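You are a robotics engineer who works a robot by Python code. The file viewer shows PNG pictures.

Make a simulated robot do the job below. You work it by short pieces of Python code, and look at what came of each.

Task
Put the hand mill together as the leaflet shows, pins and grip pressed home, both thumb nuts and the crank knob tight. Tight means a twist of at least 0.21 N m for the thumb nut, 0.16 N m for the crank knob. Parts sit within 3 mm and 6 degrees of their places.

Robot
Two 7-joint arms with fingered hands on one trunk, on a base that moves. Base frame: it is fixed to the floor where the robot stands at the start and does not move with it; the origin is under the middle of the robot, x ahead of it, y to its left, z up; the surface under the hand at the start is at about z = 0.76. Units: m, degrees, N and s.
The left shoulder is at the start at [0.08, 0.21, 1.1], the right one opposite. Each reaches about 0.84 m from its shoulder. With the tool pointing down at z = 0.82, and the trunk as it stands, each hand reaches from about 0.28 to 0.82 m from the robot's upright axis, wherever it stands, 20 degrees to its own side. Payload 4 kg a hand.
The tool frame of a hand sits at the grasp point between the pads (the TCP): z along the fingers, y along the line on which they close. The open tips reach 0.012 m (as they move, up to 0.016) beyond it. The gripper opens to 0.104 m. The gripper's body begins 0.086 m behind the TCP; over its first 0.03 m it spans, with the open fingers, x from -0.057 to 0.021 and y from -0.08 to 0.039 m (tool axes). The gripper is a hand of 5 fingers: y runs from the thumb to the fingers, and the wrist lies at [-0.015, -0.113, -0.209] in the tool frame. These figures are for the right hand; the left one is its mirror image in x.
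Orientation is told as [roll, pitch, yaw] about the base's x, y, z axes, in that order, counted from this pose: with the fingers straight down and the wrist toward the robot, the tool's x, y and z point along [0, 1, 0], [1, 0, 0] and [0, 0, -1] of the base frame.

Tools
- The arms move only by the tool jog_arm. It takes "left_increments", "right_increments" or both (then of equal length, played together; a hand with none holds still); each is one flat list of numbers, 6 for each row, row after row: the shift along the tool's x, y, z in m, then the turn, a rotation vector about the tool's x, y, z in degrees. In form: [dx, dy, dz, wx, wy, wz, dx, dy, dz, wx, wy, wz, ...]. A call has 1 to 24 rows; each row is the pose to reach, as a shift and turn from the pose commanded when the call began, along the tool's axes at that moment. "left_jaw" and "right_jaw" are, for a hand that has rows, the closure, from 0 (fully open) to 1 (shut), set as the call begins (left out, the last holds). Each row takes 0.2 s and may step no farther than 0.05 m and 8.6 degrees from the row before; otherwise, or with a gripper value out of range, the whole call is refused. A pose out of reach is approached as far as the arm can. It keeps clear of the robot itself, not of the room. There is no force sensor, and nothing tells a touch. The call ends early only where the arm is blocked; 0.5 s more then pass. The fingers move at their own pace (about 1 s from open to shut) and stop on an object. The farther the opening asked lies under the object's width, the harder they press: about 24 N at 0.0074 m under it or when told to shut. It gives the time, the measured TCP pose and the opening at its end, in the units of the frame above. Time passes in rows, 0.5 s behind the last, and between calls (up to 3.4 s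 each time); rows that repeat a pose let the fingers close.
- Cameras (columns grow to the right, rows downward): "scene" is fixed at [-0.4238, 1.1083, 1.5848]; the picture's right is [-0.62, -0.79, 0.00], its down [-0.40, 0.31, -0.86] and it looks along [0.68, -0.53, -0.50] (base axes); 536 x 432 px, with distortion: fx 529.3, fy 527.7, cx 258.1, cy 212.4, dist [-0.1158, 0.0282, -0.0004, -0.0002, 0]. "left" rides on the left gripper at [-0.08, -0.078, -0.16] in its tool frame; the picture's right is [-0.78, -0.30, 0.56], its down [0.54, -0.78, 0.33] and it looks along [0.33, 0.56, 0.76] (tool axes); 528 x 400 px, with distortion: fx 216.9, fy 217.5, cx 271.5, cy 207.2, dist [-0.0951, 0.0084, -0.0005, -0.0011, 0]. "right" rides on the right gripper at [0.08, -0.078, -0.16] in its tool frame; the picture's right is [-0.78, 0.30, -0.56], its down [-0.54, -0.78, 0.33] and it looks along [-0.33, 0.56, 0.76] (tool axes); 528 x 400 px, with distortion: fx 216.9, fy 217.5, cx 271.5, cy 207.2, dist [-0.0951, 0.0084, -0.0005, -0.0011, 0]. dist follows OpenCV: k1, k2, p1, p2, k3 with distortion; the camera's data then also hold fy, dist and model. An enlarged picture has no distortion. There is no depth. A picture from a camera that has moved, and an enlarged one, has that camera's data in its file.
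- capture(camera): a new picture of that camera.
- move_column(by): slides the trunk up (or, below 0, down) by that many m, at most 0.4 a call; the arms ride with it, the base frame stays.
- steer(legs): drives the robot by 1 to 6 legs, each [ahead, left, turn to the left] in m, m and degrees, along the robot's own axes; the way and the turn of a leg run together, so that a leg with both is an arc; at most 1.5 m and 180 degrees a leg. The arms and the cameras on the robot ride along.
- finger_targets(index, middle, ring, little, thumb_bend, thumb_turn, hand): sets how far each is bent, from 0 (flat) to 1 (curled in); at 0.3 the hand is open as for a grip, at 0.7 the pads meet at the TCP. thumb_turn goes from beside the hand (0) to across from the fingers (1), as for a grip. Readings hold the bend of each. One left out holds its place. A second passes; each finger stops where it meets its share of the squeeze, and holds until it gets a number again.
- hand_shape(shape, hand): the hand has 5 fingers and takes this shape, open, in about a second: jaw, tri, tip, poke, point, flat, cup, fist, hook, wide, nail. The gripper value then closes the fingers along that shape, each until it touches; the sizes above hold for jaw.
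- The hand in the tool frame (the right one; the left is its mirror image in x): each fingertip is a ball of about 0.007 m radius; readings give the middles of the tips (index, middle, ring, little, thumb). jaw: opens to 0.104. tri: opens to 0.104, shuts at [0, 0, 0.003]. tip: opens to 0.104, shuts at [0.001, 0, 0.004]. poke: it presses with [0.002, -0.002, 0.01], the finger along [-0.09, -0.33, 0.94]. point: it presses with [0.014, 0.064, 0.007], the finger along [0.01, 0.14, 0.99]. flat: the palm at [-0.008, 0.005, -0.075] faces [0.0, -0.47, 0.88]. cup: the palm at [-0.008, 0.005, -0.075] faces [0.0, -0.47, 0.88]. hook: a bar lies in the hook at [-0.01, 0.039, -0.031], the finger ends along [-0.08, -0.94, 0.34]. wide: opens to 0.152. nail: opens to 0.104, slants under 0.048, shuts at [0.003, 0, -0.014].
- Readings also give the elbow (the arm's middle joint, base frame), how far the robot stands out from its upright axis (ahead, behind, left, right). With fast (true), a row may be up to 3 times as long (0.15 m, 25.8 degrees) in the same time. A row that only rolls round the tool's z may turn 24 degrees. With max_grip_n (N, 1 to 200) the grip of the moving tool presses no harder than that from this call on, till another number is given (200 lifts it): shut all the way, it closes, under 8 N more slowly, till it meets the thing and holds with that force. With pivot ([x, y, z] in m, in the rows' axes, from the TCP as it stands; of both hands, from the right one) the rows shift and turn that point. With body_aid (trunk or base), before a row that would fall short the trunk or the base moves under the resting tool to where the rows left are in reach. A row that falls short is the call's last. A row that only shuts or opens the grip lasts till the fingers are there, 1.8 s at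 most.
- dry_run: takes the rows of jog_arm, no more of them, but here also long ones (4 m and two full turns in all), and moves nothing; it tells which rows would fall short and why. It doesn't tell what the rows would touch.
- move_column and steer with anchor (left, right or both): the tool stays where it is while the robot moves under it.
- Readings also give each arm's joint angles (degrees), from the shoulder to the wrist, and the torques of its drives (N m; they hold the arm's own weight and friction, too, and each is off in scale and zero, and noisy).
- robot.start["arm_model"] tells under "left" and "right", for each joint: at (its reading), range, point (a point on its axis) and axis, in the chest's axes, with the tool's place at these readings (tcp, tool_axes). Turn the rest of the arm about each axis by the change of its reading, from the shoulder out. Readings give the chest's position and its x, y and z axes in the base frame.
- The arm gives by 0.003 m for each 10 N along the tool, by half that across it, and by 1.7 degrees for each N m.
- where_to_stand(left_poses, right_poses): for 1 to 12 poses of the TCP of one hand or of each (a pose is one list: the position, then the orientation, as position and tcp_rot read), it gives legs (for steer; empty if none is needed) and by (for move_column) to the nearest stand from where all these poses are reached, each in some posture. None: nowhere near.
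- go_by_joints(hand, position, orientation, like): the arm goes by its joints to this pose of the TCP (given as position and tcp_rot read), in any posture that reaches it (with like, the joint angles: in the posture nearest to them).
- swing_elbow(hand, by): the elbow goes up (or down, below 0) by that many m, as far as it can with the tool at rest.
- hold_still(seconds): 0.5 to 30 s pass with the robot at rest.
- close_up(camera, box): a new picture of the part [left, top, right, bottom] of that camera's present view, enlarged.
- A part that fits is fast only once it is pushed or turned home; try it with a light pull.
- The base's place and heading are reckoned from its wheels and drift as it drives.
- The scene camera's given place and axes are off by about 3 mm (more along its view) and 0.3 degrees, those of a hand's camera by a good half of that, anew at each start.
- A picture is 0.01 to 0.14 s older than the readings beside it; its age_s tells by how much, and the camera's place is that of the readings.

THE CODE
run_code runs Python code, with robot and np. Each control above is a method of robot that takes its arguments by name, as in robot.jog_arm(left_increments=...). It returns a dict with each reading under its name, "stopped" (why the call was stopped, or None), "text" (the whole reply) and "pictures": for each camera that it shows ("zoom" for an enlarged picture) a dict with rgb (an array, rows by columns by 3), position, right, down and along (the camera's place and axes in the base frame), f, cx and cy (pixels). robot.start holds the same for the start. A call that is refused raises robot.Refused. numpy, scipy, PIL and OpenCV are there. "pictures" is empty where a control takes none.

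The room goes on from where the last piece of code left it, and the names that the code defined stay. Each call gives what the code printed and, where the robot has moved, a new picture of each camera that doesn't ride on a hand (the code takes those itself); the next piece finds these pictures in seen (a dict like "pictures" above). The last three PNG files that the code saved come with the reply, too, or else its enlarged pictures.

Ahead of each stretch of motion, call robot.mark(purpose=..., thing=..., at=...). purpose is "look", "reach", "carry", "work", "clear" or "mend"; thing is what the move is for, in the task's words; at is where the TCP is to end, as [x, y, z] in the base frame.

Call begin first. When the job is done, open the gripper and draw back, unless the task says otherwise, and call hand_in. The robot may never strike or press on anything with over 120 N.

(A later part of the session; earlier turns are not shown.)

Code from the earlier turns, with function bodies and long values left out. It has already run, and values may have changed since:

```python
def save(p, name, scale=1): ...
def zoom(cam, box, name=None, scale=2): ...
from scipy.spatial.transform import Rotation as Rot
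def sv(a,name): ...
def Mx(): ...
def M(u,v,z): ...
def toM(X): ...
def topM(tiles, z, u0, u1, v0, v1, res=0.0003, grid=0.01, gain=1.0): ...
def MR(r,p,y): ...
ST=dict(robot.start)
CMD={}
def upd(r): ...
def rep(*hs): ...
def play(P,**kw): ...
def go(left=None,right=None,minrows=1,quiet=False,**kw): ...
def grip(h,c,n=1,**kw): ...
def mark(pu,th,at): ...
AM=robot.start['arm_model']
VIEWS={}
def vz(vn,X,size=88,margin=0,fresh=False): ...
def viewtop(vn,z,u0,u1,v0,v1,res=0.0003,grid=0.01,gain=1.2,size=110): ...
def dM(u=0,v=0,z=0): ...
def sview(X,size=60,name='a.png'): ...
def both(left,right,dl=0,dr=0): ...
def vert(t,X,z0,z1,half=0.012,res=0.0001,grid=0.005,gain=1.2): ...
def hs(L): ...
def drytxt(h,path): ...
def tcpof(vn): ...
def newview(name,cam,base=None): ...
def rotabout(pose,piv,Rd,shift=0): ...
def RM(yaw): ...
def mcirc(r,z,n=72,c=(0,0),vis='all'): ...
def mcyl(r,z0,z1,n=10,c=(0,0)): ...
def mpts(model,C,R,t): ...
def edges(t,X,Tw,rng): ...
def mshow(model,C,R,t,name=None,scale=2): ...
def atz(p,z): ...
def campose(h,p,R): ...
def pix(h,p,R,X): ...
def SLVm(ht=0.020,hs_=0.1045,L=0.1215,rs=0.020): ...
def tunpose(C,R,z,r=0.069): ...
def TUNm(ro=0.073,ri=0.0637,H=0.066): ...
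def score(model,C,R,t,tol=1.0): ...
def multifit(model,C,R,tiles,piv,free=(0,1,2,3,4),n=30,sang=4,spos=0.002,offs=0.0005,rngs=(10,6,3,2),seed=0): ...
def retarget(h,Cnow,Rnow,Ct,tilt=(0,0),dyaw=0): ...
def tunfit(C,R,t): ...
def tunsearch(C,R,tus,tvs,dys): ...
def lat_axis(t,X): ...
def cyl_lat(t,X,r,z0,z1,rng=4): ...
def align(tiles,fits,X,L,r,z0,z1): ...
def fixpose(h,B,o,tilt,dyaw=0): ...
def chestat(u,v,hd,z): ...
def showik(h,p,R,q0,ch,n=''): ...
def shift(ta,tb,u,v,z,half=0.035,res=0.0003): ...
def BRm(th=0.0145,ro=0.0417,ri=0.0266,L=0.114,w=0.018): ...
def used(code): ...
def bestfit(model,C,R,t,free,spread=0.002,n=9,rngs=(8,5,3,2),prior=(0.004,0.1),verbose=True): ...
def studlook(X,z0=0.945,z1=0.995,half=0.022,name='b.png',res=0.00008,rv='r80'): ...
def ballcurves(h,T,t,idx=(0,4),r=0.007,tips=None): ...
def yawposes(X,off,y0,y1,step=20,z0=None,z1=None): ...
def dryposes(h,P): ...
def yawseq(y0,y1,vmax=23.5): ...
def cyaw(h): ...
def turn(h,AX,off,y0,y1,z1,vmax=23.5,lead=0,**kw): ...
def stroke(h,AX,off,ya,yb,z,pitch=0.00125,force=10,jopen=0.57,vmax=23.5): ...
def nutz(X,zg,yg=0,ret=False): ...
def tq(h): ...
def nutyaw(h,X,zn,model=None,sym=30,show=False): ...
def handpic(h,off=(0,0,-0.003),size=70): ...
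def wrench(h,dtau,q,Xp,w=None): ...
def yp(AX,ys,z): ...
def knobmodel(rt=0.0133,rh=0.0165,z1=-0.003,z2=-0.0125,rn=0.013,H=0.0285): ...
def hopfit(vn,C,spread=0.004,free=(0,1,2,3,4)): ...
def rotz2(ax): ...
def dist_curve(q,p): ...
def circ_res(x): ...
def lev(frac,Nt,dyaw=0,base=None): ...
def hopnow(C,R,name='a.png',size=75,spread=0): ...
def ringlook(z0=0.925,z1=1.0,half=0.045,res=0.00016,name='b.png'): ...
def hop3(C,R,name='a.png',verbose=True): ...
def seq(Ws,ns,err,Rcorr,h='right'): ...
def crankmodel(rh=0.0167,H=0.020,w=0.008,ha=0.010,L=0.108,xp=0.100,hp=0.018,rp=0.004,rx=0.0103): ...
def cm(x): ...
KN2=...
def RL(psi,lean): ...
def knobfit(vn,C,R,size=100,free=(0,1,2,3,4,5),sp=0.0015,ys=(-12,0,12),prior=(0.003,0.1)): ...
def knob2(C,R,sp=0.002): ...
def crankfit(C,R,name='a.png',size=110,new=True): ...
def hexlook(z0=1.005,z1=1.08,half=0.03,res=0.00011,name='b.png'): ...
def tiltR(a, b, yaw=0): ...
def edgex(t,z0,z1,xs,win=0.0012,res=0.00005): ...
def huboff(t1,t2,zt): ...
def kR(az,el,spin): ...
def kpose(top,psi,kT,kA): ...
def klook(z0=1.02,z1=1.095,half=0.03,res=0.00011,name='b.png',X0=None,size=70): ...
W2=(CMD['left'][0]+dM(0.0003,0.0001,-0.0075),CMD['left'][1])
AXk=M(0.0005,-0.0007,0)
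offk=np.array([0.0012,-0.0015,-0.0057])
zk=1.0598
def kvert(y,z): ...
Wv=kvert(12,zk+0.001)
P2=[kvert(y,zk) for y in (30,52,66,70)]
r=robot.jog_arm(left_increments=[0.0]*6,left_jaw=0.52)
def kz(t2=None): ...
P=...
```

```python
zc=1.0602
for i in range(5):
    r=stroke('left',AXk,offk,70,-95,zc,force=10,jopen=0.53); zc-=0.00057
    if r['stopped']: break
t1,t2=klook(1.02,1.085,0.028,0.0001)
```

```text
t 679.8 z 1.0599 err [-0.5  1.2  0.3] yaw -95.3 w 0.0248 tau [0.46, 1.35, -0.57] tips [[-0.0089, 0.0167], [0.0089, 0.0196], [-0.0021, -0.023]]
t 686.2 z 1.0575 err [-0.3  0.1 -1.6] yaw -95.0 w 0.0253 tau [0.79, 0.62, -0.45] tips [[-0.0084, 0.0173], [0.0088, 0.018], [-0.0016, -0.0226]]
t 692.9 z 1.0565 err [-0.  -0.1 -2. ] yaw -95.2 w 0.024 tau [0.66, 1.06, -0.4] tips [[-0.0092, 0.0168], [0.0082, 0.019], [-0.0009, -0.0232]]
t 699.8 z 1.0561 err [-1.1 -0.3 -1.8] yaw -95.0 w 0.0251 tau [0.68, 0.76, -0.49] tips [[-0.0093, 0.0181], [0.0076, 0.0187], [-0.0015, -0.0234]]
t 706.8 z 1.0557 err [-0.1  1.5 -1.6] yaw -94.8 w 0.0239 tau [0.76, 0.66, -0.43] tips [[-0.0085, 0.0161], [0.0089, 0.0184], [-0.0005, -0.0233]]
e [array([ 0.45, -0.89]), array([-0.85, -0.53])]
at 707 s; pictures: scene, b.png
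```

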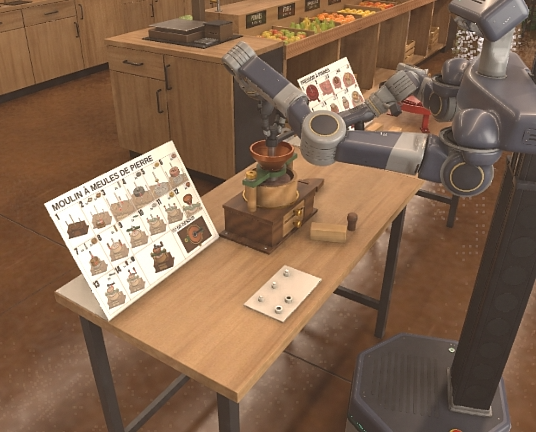

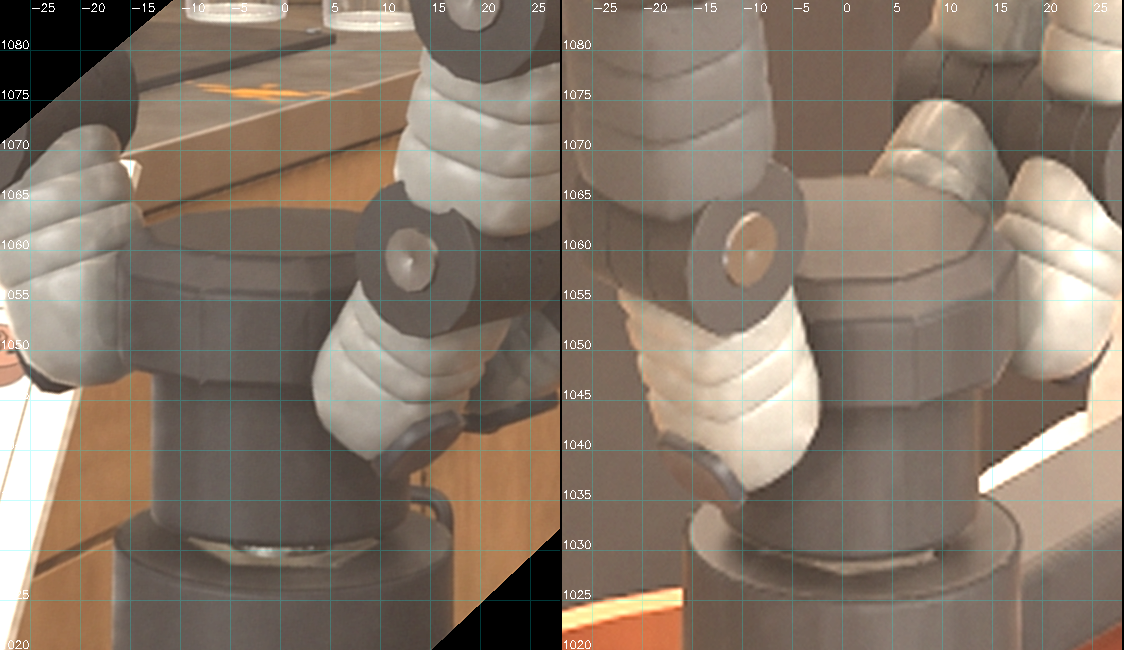

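```python
for i in range(3):
    r=stroke('left',AXk,offk,70,-95,zc,force=10,jopen=0.53); zc-=0.00057; tq('left')
    if r['stopped'] or ST['left_joint torques'][6]<-0.62: break
t1,t2=klook(1.02,1.085,0.028,0.0001)
```

```text
t 713.5 z 1.0537 err [ 0.3 -0.4 -3.1] yaw -95.0 w 0.0256 tau [0.8, 0.87, -0.51] tips [[-0.0093, 0.0182], [0.009, 0.0186], [-0.0016, -0.0232]]
  yaw -95.0 err [ 0.3 -0.4 -3.1] yawerr 0.05 w 0.0256 tau [0.8, 0.87, -0.51] tips [[-0.0093, 0.0182, 0.0037], [0.009, 0.0186, 0.0039], [-0.0016, -0.0232, 0.0028]]
t 720.4 z 1.0544 err [ 0.3  0.8 -1.8] yaw -94.9 w 0.0254 tau [0.81, 0.77, -0.45] tips [[-0.0078, 0.0175], [0.0091, 0.0187], [-0.0022, -0.022]]
  yaw -95.0 err [ 0.3  0.8 -1.8] yawerr 0.05 w 0.0254 tau [0.81, 0.77, -0.45] tips [[-0.0078, 0.0175, 0.0034], [0.0091, 0.0187, 0.0045], [-0.0022, -0.022, 0.0034]]
t 726.9 z 1.055 err [-0.5  0.7 -0.6] yaw -95.0 w 0.0259 tau [0.69, 1.08, -0.56] tips [[-0.0085, 0.0176], [0.0086, 0.0185], [-0.004, -0.0217]]
  yaw -95.0 err [-0.5  0.7 -0.6] yawerr -0.05 w 0.0259 tau [0.69, 1.08, -0.56] tips [[-0.0085, 0.0176, 0.0042], [0.0086, 0.0185, 0.0038], [-0.004, -0.0217, 0.0024]]
e [array([ 0.45, -0.89]), array([-0.85, -0.53])]
at 727 s; pictures: scene, b.png
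```

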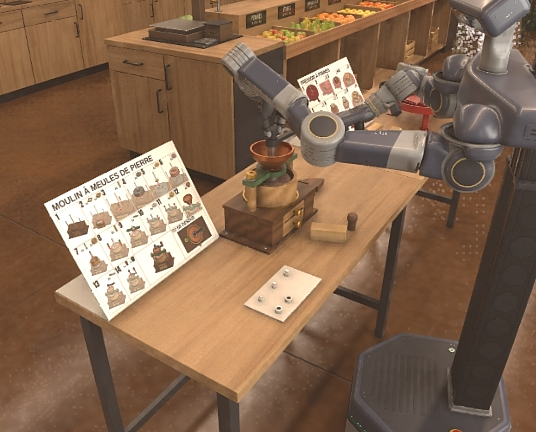

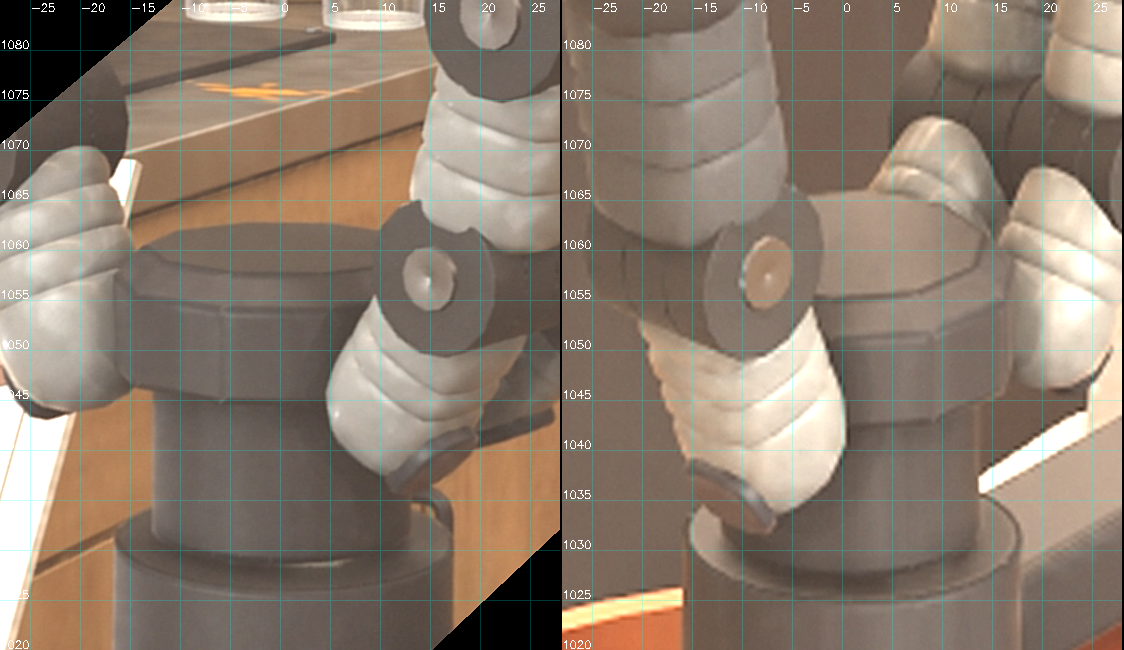

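```python
turn('left',AXk,offk,cyaw('left'),30,zc+0.0005,lead=1,left_jaw=0.53); tq('left')
grip('left',1.0,max_grip_n=200); tq('left'); ims=[handpic('left',(0,0,-0.005),90)]
turn('left',AXk,offk,30,10,zc+0.0004,vmax=10); tq('left'); ims.append(handpic('left',(0,0,-0.005),90))
sv(hs(ims),'a.png')
```

```text
yaw 30.0 err [ 0.2 -0.7 -1.3] yawerr 0.05 w 0.0481 tau [-0.53, -0.06, -0.35] tips [[-0.0087, 0.032, 0.0036], [0.0077, 0.0313, 0.0036], [0.0001, -0.0315, 0.0038]]
left M [ 0.0021 -0.0028  1.055 ] rpyM [ 0.4 -0.2 29.7] errM mm [-0.3 -1.8 -1.1] deg [ 0.4  0.  -0.2] w 0.0236 tri [0.62, 0.61, 0.98, 0.99, 0.59, 1.0]
    q [1.1, 108.5, -86.4, 71.9, 69.6, -93.6, 79.3] tau [1.27, 14.77, 3.49, -1.87, -1.06, -0.4, -0.33]
t 731.8 stopped None chest [0.148, -0.0373, 1.1293]
    tips [[-0.0093, 0.0169, 0.0041], [0.0089, 0.0199, 0.0039], [0.0248, -0.0075, -0.0596], [0.0366, -0.0079, -0.0663], [-0.0001, -0.0226, 0.0031]]
  yaw 30.0 err [-0.3 -1.8 -1.1] yawerr -0.25 w 0.0236 tau [-1.06, -0.4, -0.33] tips [[-0.0093, 0.0169, 0.0041], [0.0089, 0.0199, 0.0039], [-0.0001, -0.0226, 0.0031]]
  yaw 10.0 err [-0.1 -0.2 -2.1] yawerr 0.15 w 0.0219 tau [-1.07, 0.66, -0.38] tips [[-0.0078, 0.0171, 0.0034], [0.0101, 0.0179, 0.0034], [-0.0049, -0.0217, 0.0027]]
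at 733 s; pictures: scene, a.png
```

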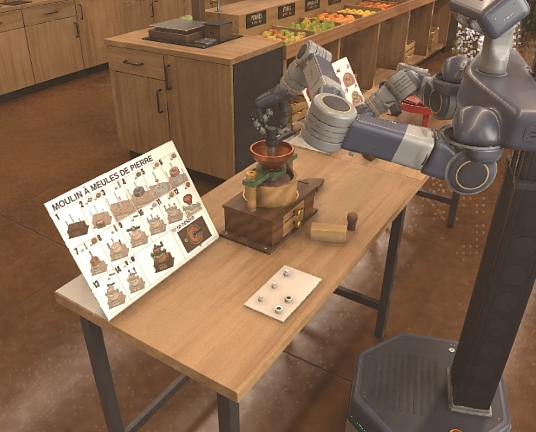

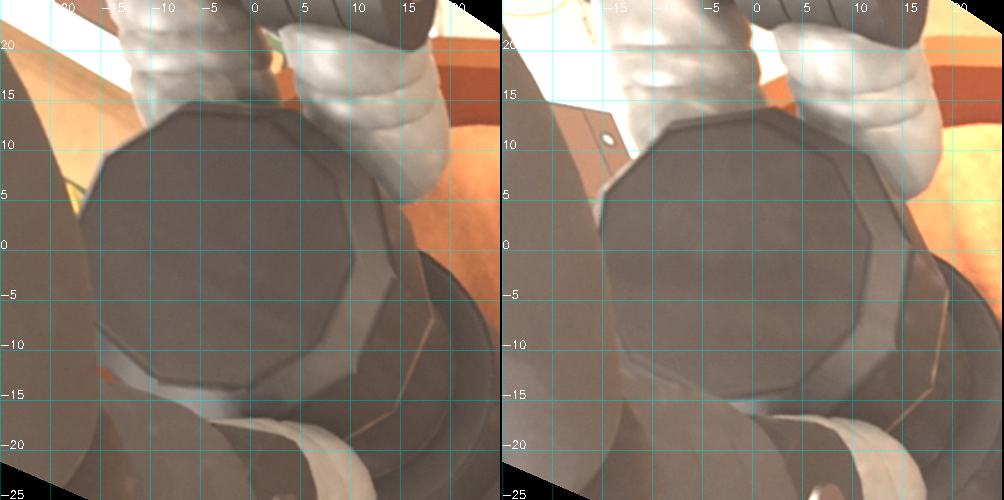

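```python
turn('left',AXk,offk,10,-10,zc+0.0004,vmax=10); tq('left'); ims.append(handpic('left',(0,0,-0.005),90))
sv(hs(ims[-2:]),'a.png')
```

```text
yaw -10.0 err [-0.1  0.9 -1. ] yawerr 1.15 w 0.0219 tau [-0.64, 1.13, -0.72] tips [[-0.0078, 0.018, 0.0044], [0.0101, 0.0169, 0.0022], [-0.0059, -0.0213, 0.0034]]
at 734 s; pictures: scene, a.png
```

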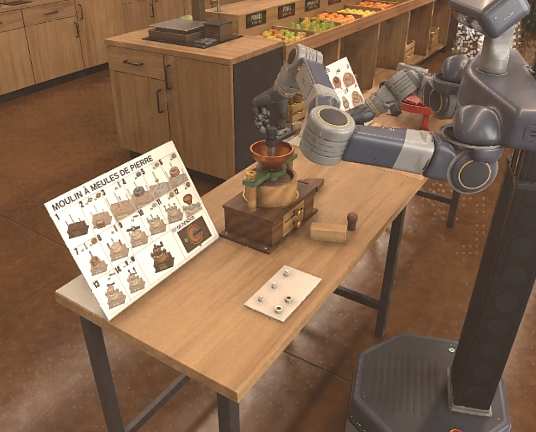

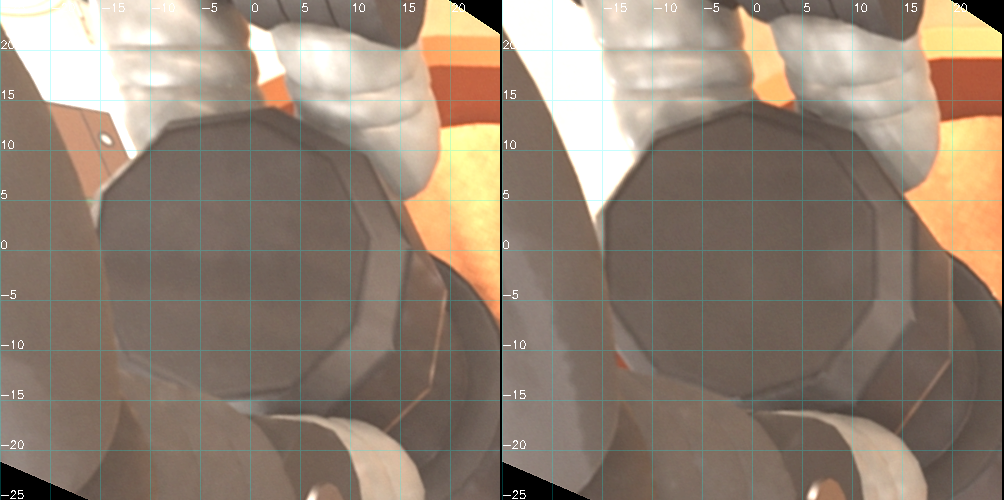

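```python
tg=sview(M(-0.213,-0.104,0.79),40,None)
z1=zoom('scene',[95,270,150,314]); z2=zoom('scene',[135,235,190,279])
sv(hs([tg['rgb'],z1['rgb']]),'a.png'); sv(vert(tg,M(-0.213,-0.104,0),0.75,0.835,0.03,0.00012,0.005,1.6),'b.png')
newview('rh','right'); sv(VIEWS['rh']['base']['rgb'],'c.png')
```

```text
at 734 s; pictures: a.png, b.png, c.png
```

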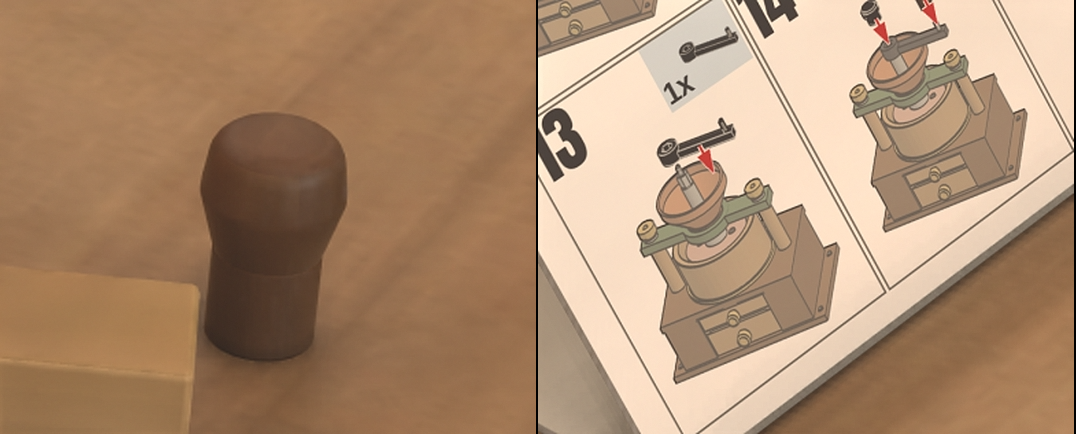

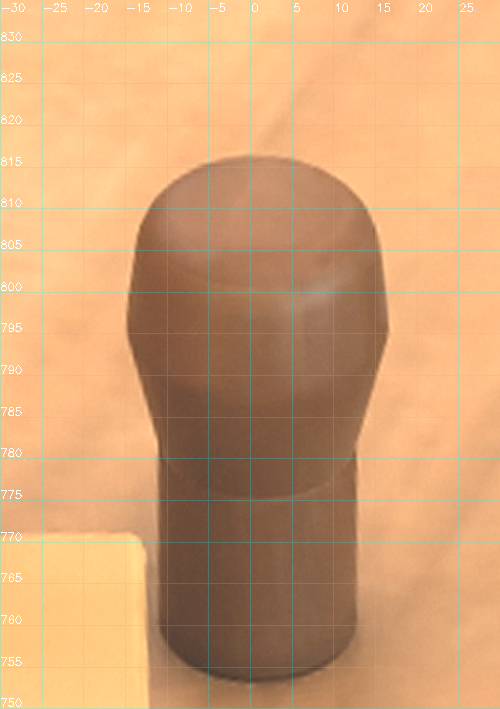

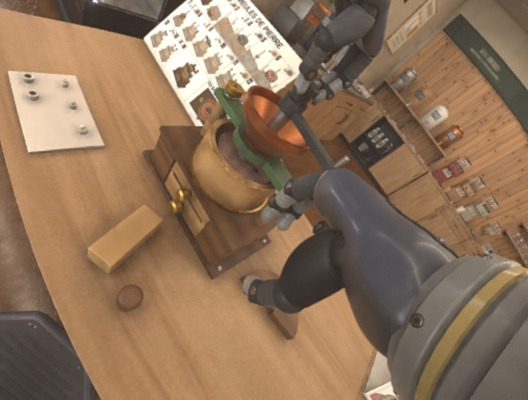

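```python
a=viewtop('rh',0.7955,-0.26,-0.14,-0.16,0.02,0.00025,0.01,1.3); sv(a,'a.png')
z2=zoom('scene',[108,262,144,291]); z3=zoom('scene',[140,232,184,268]); sv(hs([z2['rgb'],z3['rgb']]),'b.png')
tb=sview(M(-0.19,-0.05,0.78),75,None); sv(topM([tb],0.7595,-0.26,-0.12,-0.16,0.04,0.0003,0.01,1.3),'c.png')
```

```text
at 734 s; pictures: a.png, b.png, c.png
```

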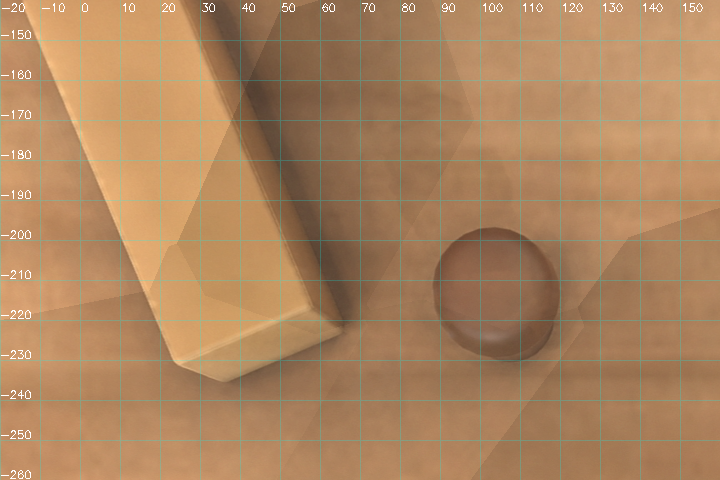

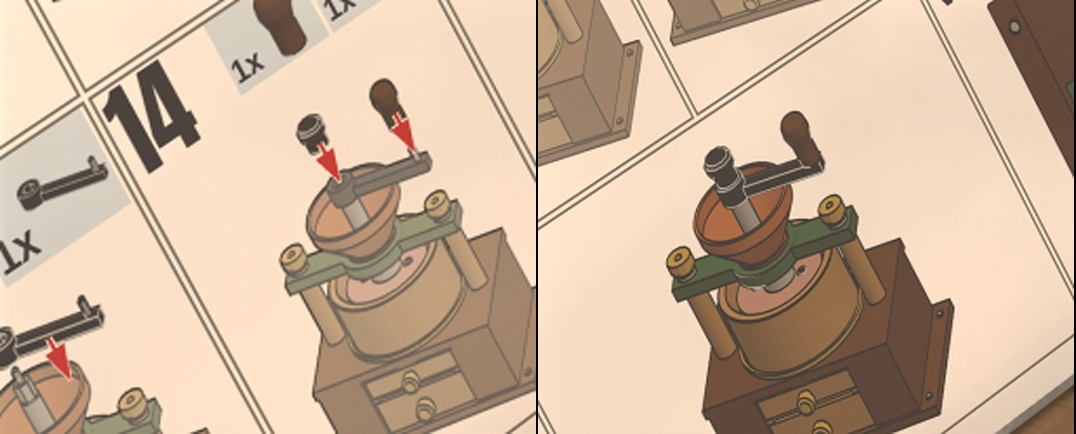

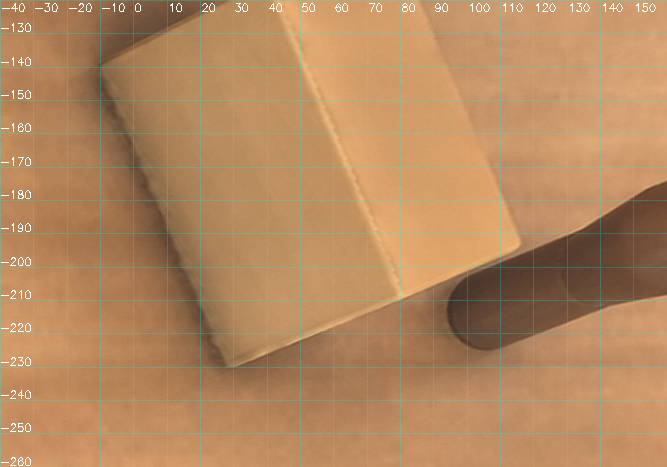

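```python
G0=M(-0.2129,-0.1048,0.7955); offg=np.array([-0.0008,-0.0015,0.0045]); Rg=MR(0,0,50); pg=G0-Rg@offg
pl,Rl=CMD['left']
LP=[(pl+[0,0,0.028],Rl,0.02,0.02),(M(-0.08,0.04,1.075),MR(0,-5,-18)),(M(-0.15,0.095,0.985),MR(0,-12,-28))]
RP=[(M(-0.19,-0.118,0.91),MR(0,-2,48)),(pg+[0,0,0.035],Rg,0.03)]
print('L',drytxt('left',LP)); 
Rp=MR(0,0,45); pin_h=M(0,-0.105,1.095)
print('R',drytxt('right',RP+[(pg,Rg),(pg+[0,0,0.06],Rg),(M(-0.14,-0.125,1.0),MR(0,0,50)),(M(-0.06,-0.115,1.10),Rp),(pin_h,Rp),(pin_h-[0,0,0.045],Rp)]))
showik('right',pin_h,Rp,None,None); showik('right',pin_h-[0,0,0.035],Rp,None,None); showik('right',pg,Rg,None,None)
print(AM['right']['range'])
```

```text
L every row is in reach
R every row is in reach
    [ 44.  97. -60.  93.  84. -86.  24.] 0.0 elbow [-0.13 -0.45  1.16] wrist [-0.07 -0.2   1.3 ]
    [ 45.  93. -63.  97.  81. -83.  25.] 0.0 elbow [-0.13 -0.46  1.14] wrist [-0.07 -0.2   1.27]
    [  57.   61. -120.  133.   18.  -69.   58.] 0.0 elbow [-0.19 -0.49  0.99] wrist [-0.27 -0.2   1.01]
[[-107.0, 107.0], [-66.0, 124.0], [-147.0, 147.0], [2.0, 147.0], [-164.0, 164.0], [-115.0, 115.0], [-172.0, 172.0]]
at 734 s; pictures: scene
```

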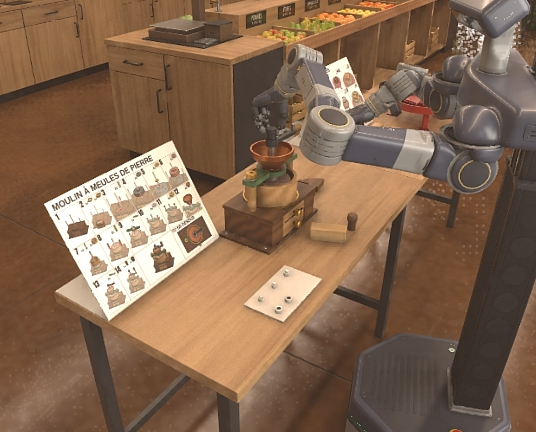

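```python
mark('clear','crank knob',LP[-1][0])
r=robot.jog_arm(left_increments=[0.0]*6,left_jaw=0.5); upd(r); print(ST['left_width'])
mark('reach','grip',RP[-1][0])
play(both(LP,RP)); rep()
GR=[mcirc(0.012,0,48,vis='bottom'),mcyl(0.012,0.002,0.020,8),mcirc(0.0157,0.036,48,vis='near')]
newview('rg','right'); T=tcpof('rg'); t=vz('rg',G0,90,fresh=True); print('pic tcp',toM(T[0]))
sv(topM([t],0.7955,-0.24,-0.185,-0.135,-0.075,0.0001,0.005,1.6),'a.png')
ts=sview(M(0,-0.05,1.04),75,'b.png')
```

```text
0.0524
left M [-0.1511  0.0934  0.9841] rpyM [  0.2 -12.  -28. ] errM mm [-1.1 -1.6 -0.9] deg [ 0.2 -0.1 -0. ] w 0.0524 tri [0.5, 0.5, 0.95, 0.96, 0.5, 1.0]
    q [59.3, 79.9, -75.2, 120.4, 77.4, -59.9, 13.8] tau [0.37, 10.08, 4.3, 0.55, 0.03, 0.61, -0.23]
right M [-0.2129 -0.103   0.836 ] rpyM [ 0.2 -0.2 50. ] errM mm [-0.4  0.1  1. ] deg [0.3 0.  0.1] w 0.0522 tri [0.5, 0.5, 0.95, 0.96, 0.5, 1.0]
    q [52.3, 69.8, -114.2, 137.4, 25.9, -71.0, 64.3] tau [-1.57, 5.34, 5.7, 4.24, -0.46, 0.22, -0.12]
t 737.8 stopped None chest [0.145, -0.0347, 1.1329]
pic tcp [-0.2125 -0.1036  0.8346]
at 738 s; pictures: scene, a.png, b.png
```

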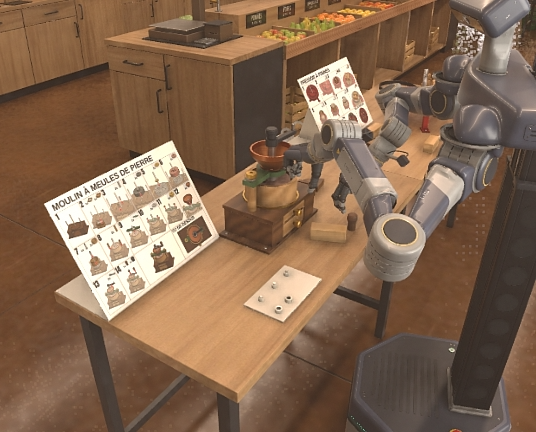

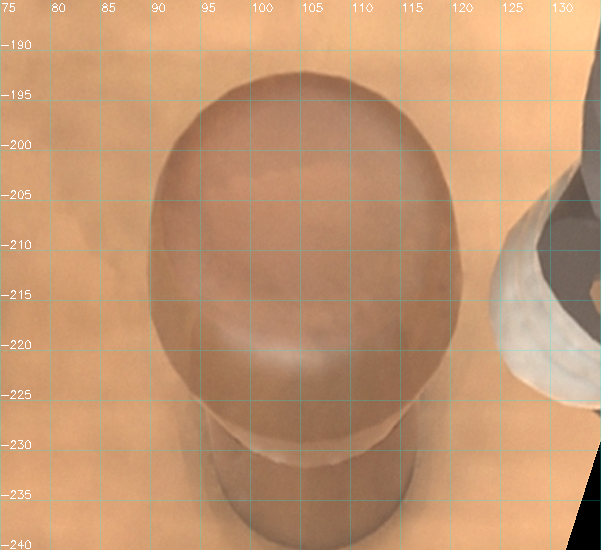

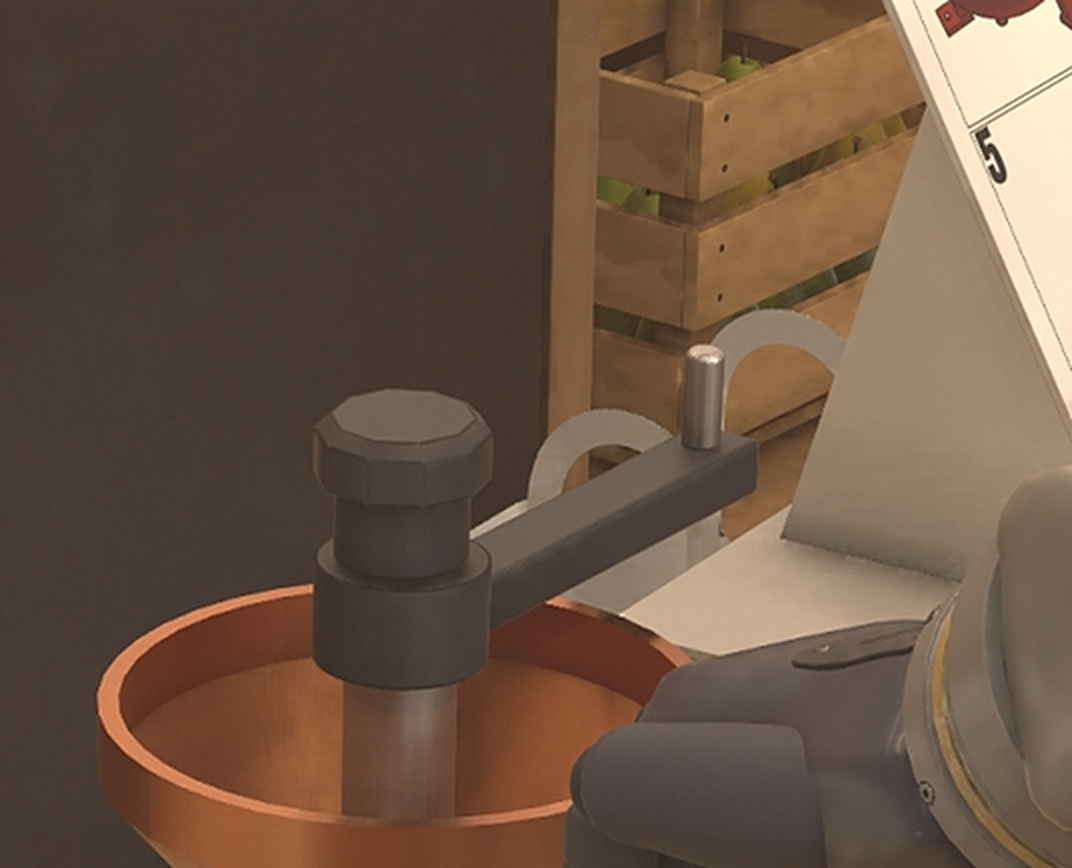

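```python
mark('reach','grip',pg)
go(right=[(pg+dM(0,-0.0003,-0.0005),Rg,0.015)],quiet=True)
grip('right',1.0,max_grip_n=14)
PIN=M(0.0,-0.105,0)
def plook(z0=1.005,z1=1.075,half=0.025,res=0.0001,name='b.png',X0=None,size=60):
    X0=PIN if X0 is None else X0
    newview('lh','left'); X=np.array([X0[0],X0[1],(z0+z1)/2])
    t1=vz('lh',X,size,fresh=True); t2=sview(X,34,None)
    print('e',[(lat_axis(t,X)@Mx())[:2].round(2) for t in (t1,t2)])
    sv(hs([vert(t,X0,z0,z1,half,res,0.005,1.6) for t in (t1,t2)]),name); return t1,t2
t1,t2=plook()
tg=sview(M(-0.213,-0.105,0.79),40,None); sv(vert(tg,G0,0.75,0.835,0.035,0.00012,0.005,1.6),'a.png')
```

```text
right M [-0.2149 -0.1032  0.7991] rpyM [ 0.2 -0.2 50. ] errM mm [-2.3  0.2 -0.4] deg [0.3 0.  0.1] w 0.0255 tri [0.63, 0.61, 0.96, 0.98, 0.59, 1.0]
    q [54.2, 65.6, -122.8, 133.5, 16.7, -67.0, 65.2] tau [-1.61, 4.41, 5.44, 5.17, -0.53, 0.15, -0.1]
t 740.4 stopped None chest [0.1451, -0.0347, 1.1329]
    tips [[0.0095, 0.0155, 0.0043], [-0.0085, 0.0189, 0.0038], [-0.0258, -0.0064, -0.0586], [-0.0363, -0.0078, -0.065], [0.0002, -0.0206, 0.0024]]
e [array([-0.53, -0.85]), array([-0.87, -0.49])]
at 740 s; pictures: scene, b.png, a.png
```

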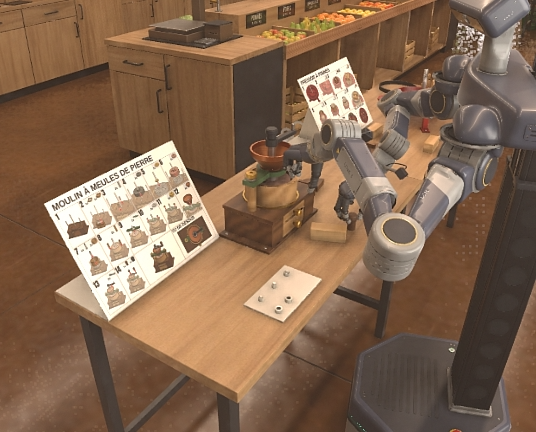

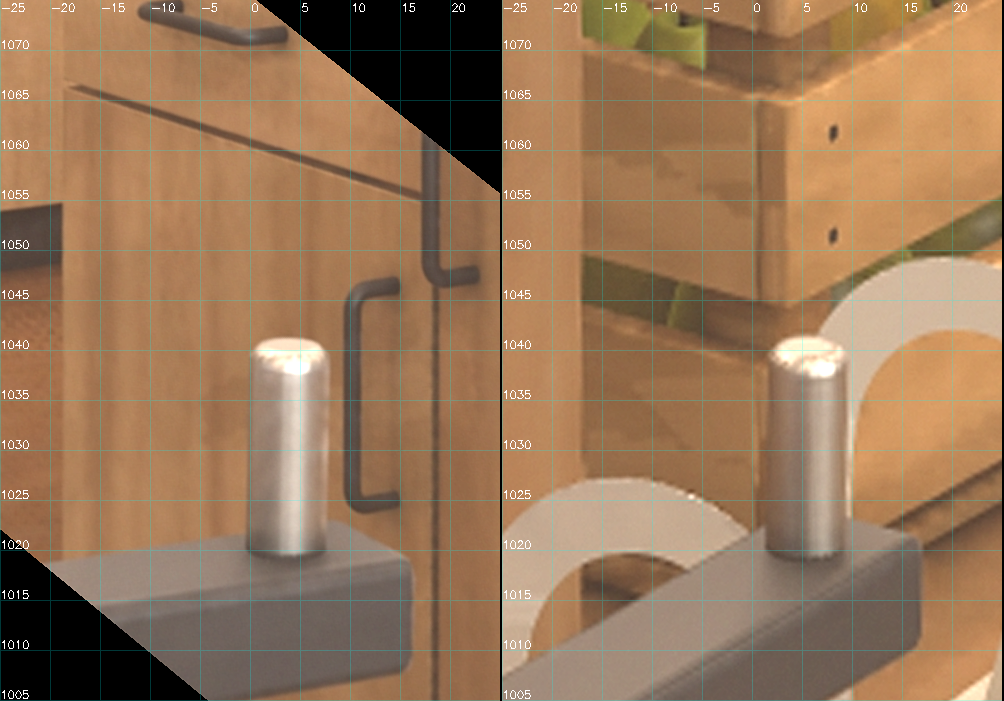

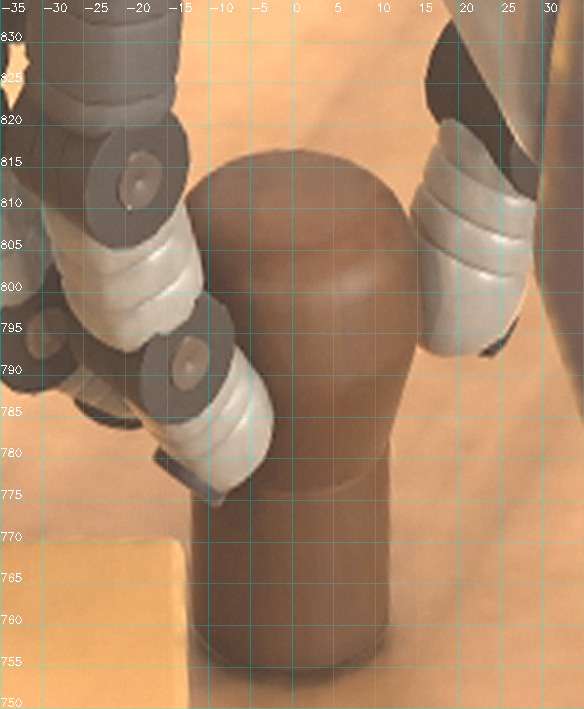

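```python
PIN=M(-0.0053,-0.105,0); Rp=MR(0,0,48); offg=np.array([0.0,-0.0003,0.0])
ph=PIN+[0,0,1.093]-Rp@offg; p0,Rc=CMD['right']
mark('carry','grip',ph)
go(right=[(p0+[0,0,0.06],Rc,0.025,0.03),(M(-0.14,-0.122,1.01),MR(0,0,50),0.042),(M(-0.06,-0.112,1.10),Rp,0.042),(ph,Rp,0.02)]); print(ST['right_fingertips'])
t1,t2=plook(1.015,1.095,0.025,0.00011,X0=PIN,size=70)
```

```text
right M [-0.0042 -0.1043  1.0913] rpyM [ 0.1 -0.1 48.2] errM mm [ 0.9  0.5 -1.7] deg [0.1 0.  0.3] w 0.0244 tri [0.63, 0.61, 1.0, 1.0, 0.59, 1.0]
    q [45.4, 97.0, -59.6, 94.6, 86.1, -84.9, 21.3] tau [-1.24, 8.75, 8.06, 1.24, -0.17, 0.64, -0.06]
t 743.8 stopped None chest [0.145, -0.0353, 1.1303]
[[0.0095, 0.0155, 0.0043], [-0.0085, 0.0189, 0.0038], [-0.0245, -0.0045, -0.0648], [-0.0368, -0.0045, -0.0691], [0.0002, -0.0204, 0.0024]]
e [array([-0.54, -0.84]), array([-0.87, -0.49])]
at 744 s; pictures: scene, b.png
```

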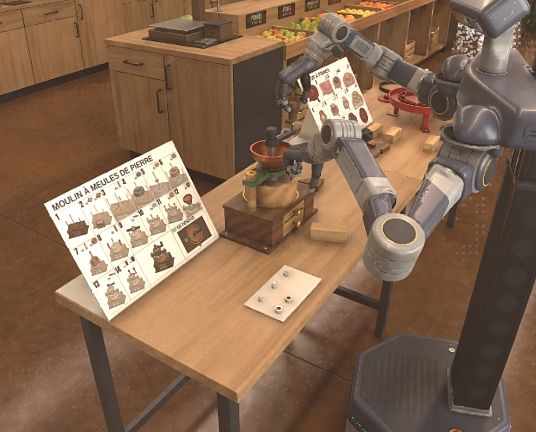

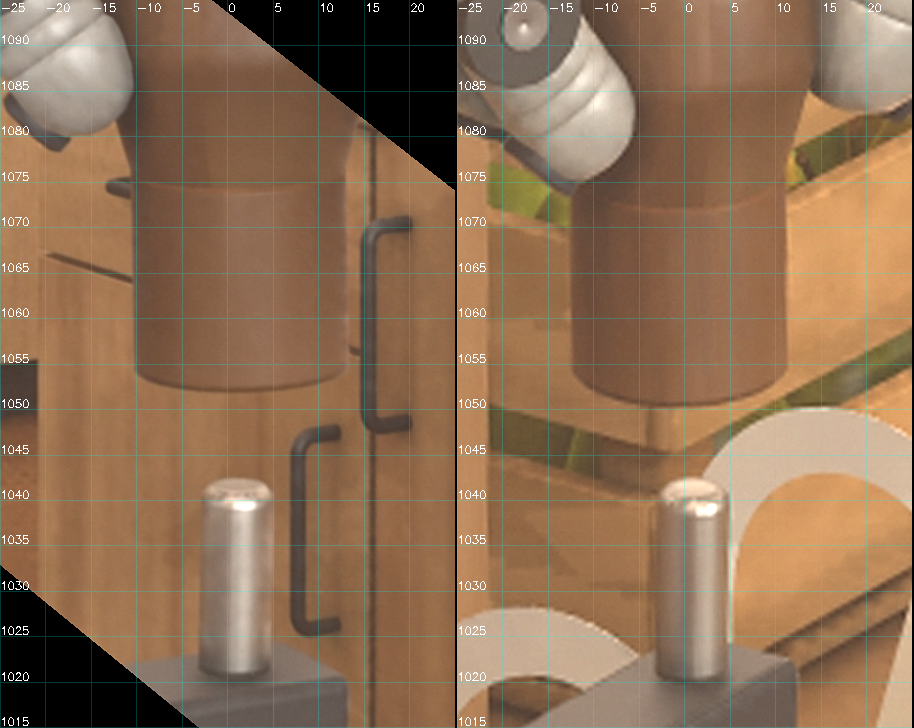

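```python
def g3(zb,show=True):
    newview('lh','left'); newview('rg','right'); X=PIN+[0,0,(zb+1.03)/2]
    ts=[vz('lh',X,60,fresh=True),sview(X,30,None),vz('rg',X,66,fresh=True)]
    E=np.array([(lat_axis(t,X)@Mx())[:2] for t in ts]); print(E.round(2).tolist())
    if show: sv(hs([vert(t,PIN,1.012,1.085,0.018,0.0001,0.005,1.6) for t in ts]),'b.png')
    return ts,E
ts,E=g3(1.054); save(ts[2],'a.png',2)
```

```text
[[-0.54, -0.84], [-0.87, -0.49], [0.03, -1.0]]
at 744 s; pictures: b.png, a.png
```

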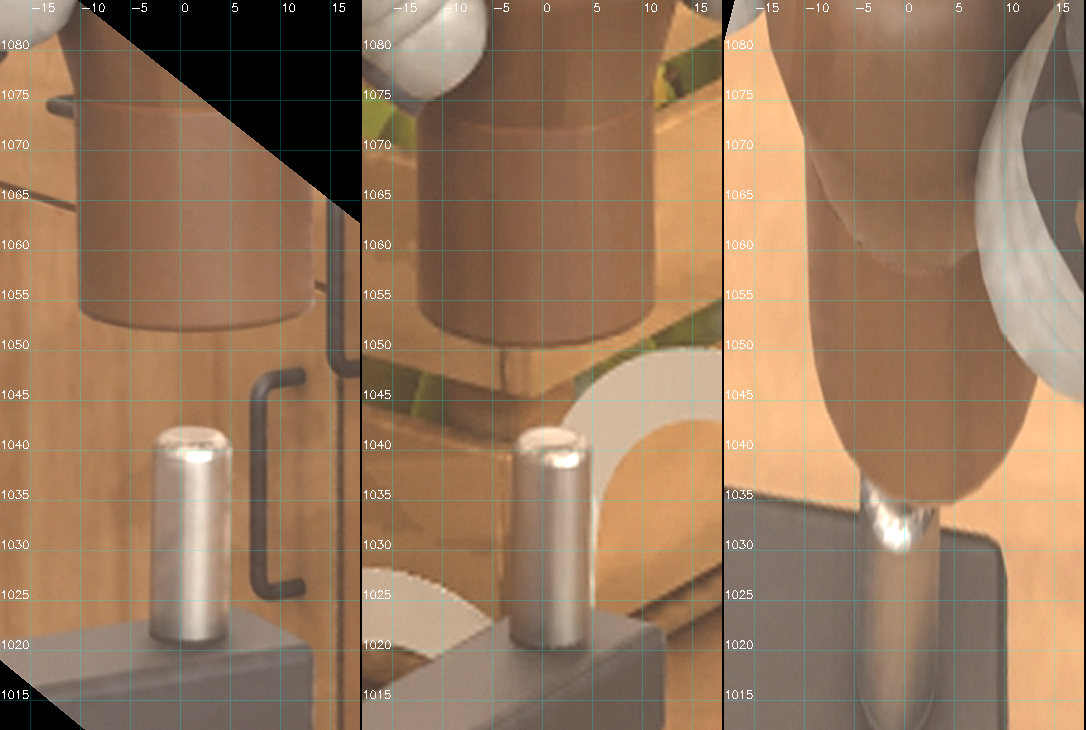

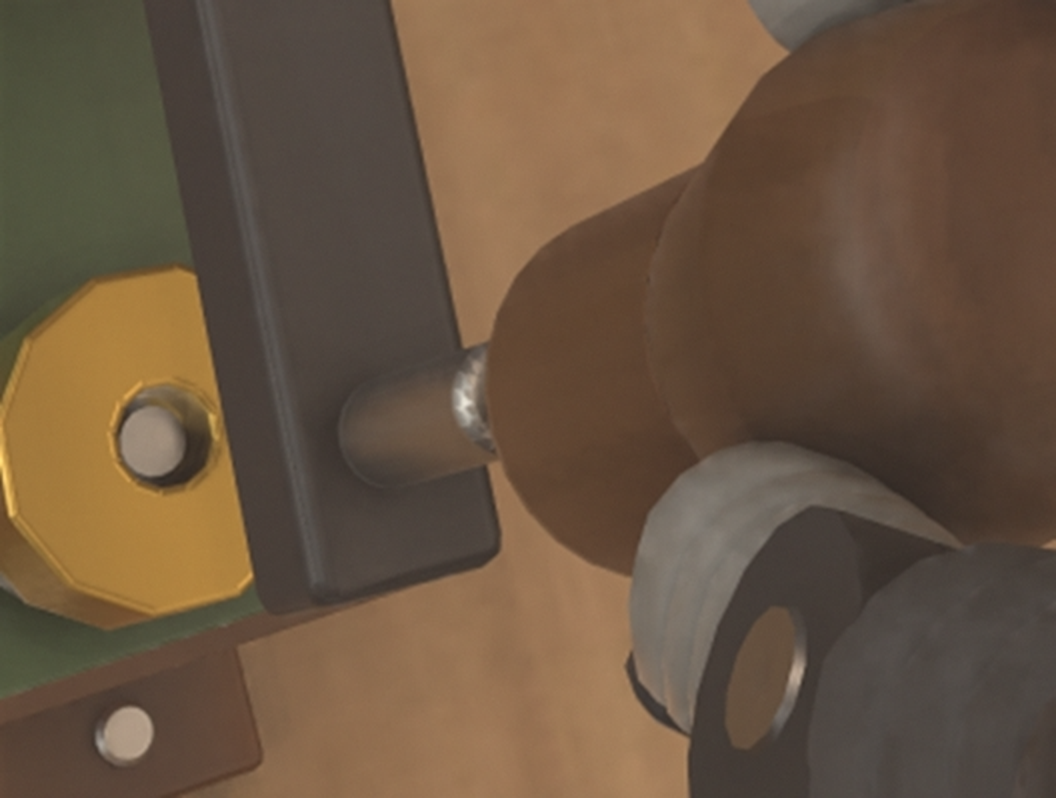

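```python
gb=PIN+dM(0.003,-0.0025,1.054)
W1=rotabout(CMD['right'],gb,tiltR(0,-1.6,0),dM(-0.0033,0.0026,-0.0105))
play({'right':seq([W1],[3],0,np.eye(3))}); rep('right')
ts,E=g3(1.0435)
```

```text
right M [-0.0086 -0.104   1.0811] rpyM [ 1.2 -1.4 48.2] errM mm [-0.2 -0.8 -1.5] deg [ 0.2 -0.   0.3] w 0.0244 tri [0.63, 0.61, 1.0, 1.0, 0.59, 1.0]
    q [46.6, 94.7, -59.9, 97.0, 85.0, -83.3, 22.2] tau [-1.44, 8.5, 8.25, 1.25, -0.04, 0.57, -0.07]
t 744.9 stopped None chest [0.1452, -0.0353, 1.1303]
[[-0.54, -0.84], [-0.87, -0.49], [0.07, -1.0]]
at 745 s; pictures: scene, b.png
```

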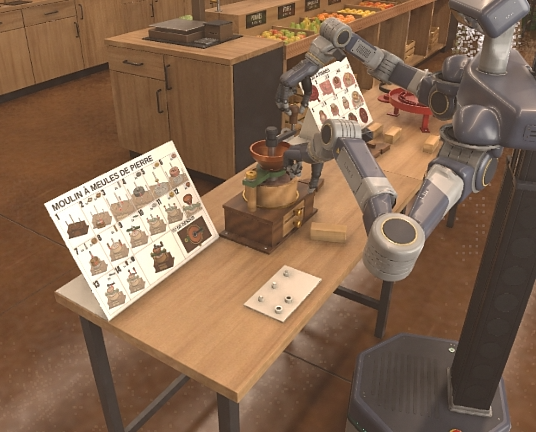

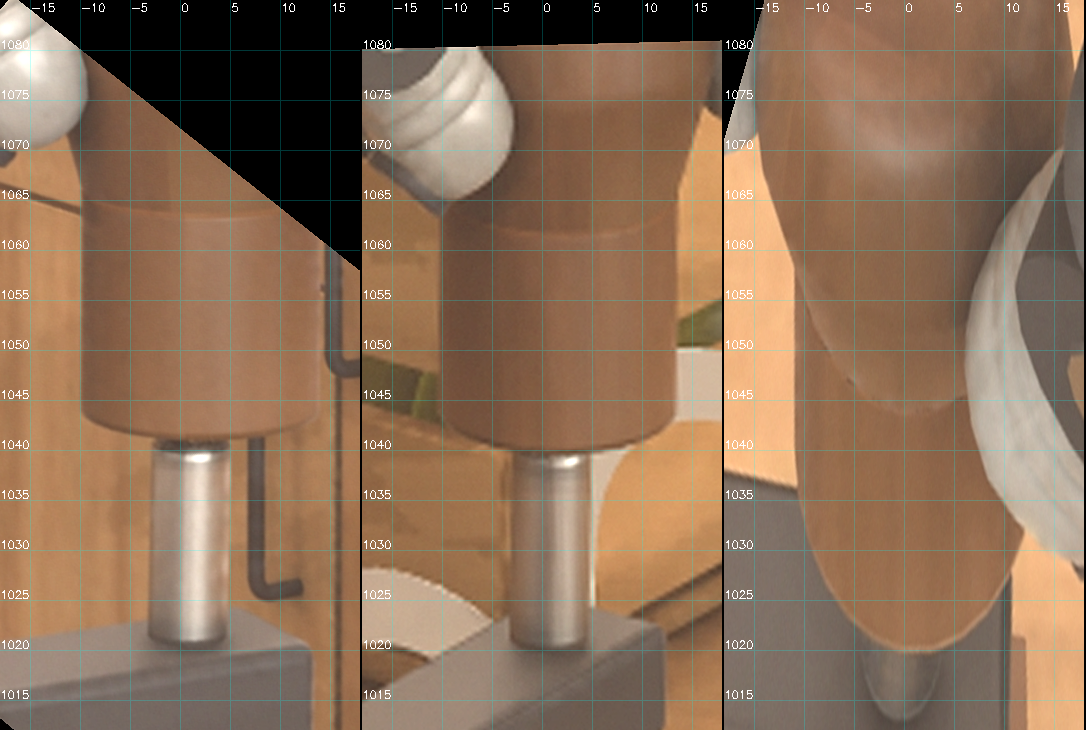

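```python
W1=(CMD['right'][0]+dM(0.0002,0.0013,-0.0005),CMD['right'][1]); W2=(W1[0]+[0,0,-0.0055],W1[1])
play({'right':seq([W1,W2],[1,3],0,np.eye(3))}); rep('right'); print(ST['right_fingertips'])
ts,E=g3(1.038)
```

```text
right M [-0.0075 -0.1029  1.0772] rpyM [ 1.2 -1.4 48.2] errM mm [ 0.7 -1.   0.6] deg [ 0.2 -0.   0.3] w 0.0244 tri [0.63, 0.61, 1.0, 1.0, 0.59, 1.0]
    q [46.4, 94.1, -60.4, 97.4, 84.3, -82.8, 22.5] tau [-1.87, 8.41, 7.95, 1.34, -0.11, 0.66, -0.07]
t 746.0 stopped None chest [0.1452, -0.0353, 1.1303]
[[0.0095, 0.0155, 0.0043], [-0.0085, 0.0189, 0.0038], [-0.0245, -0.0045, -0.0648], [-0.0368, -0.0045, -0.0691], [0.0002, -0.0204, 0.0024]]
[[-0.54, -0.84], [-0.87, -0.49], [0.04, -1.0]]
at 746 s; pictures: scene, b.png
```

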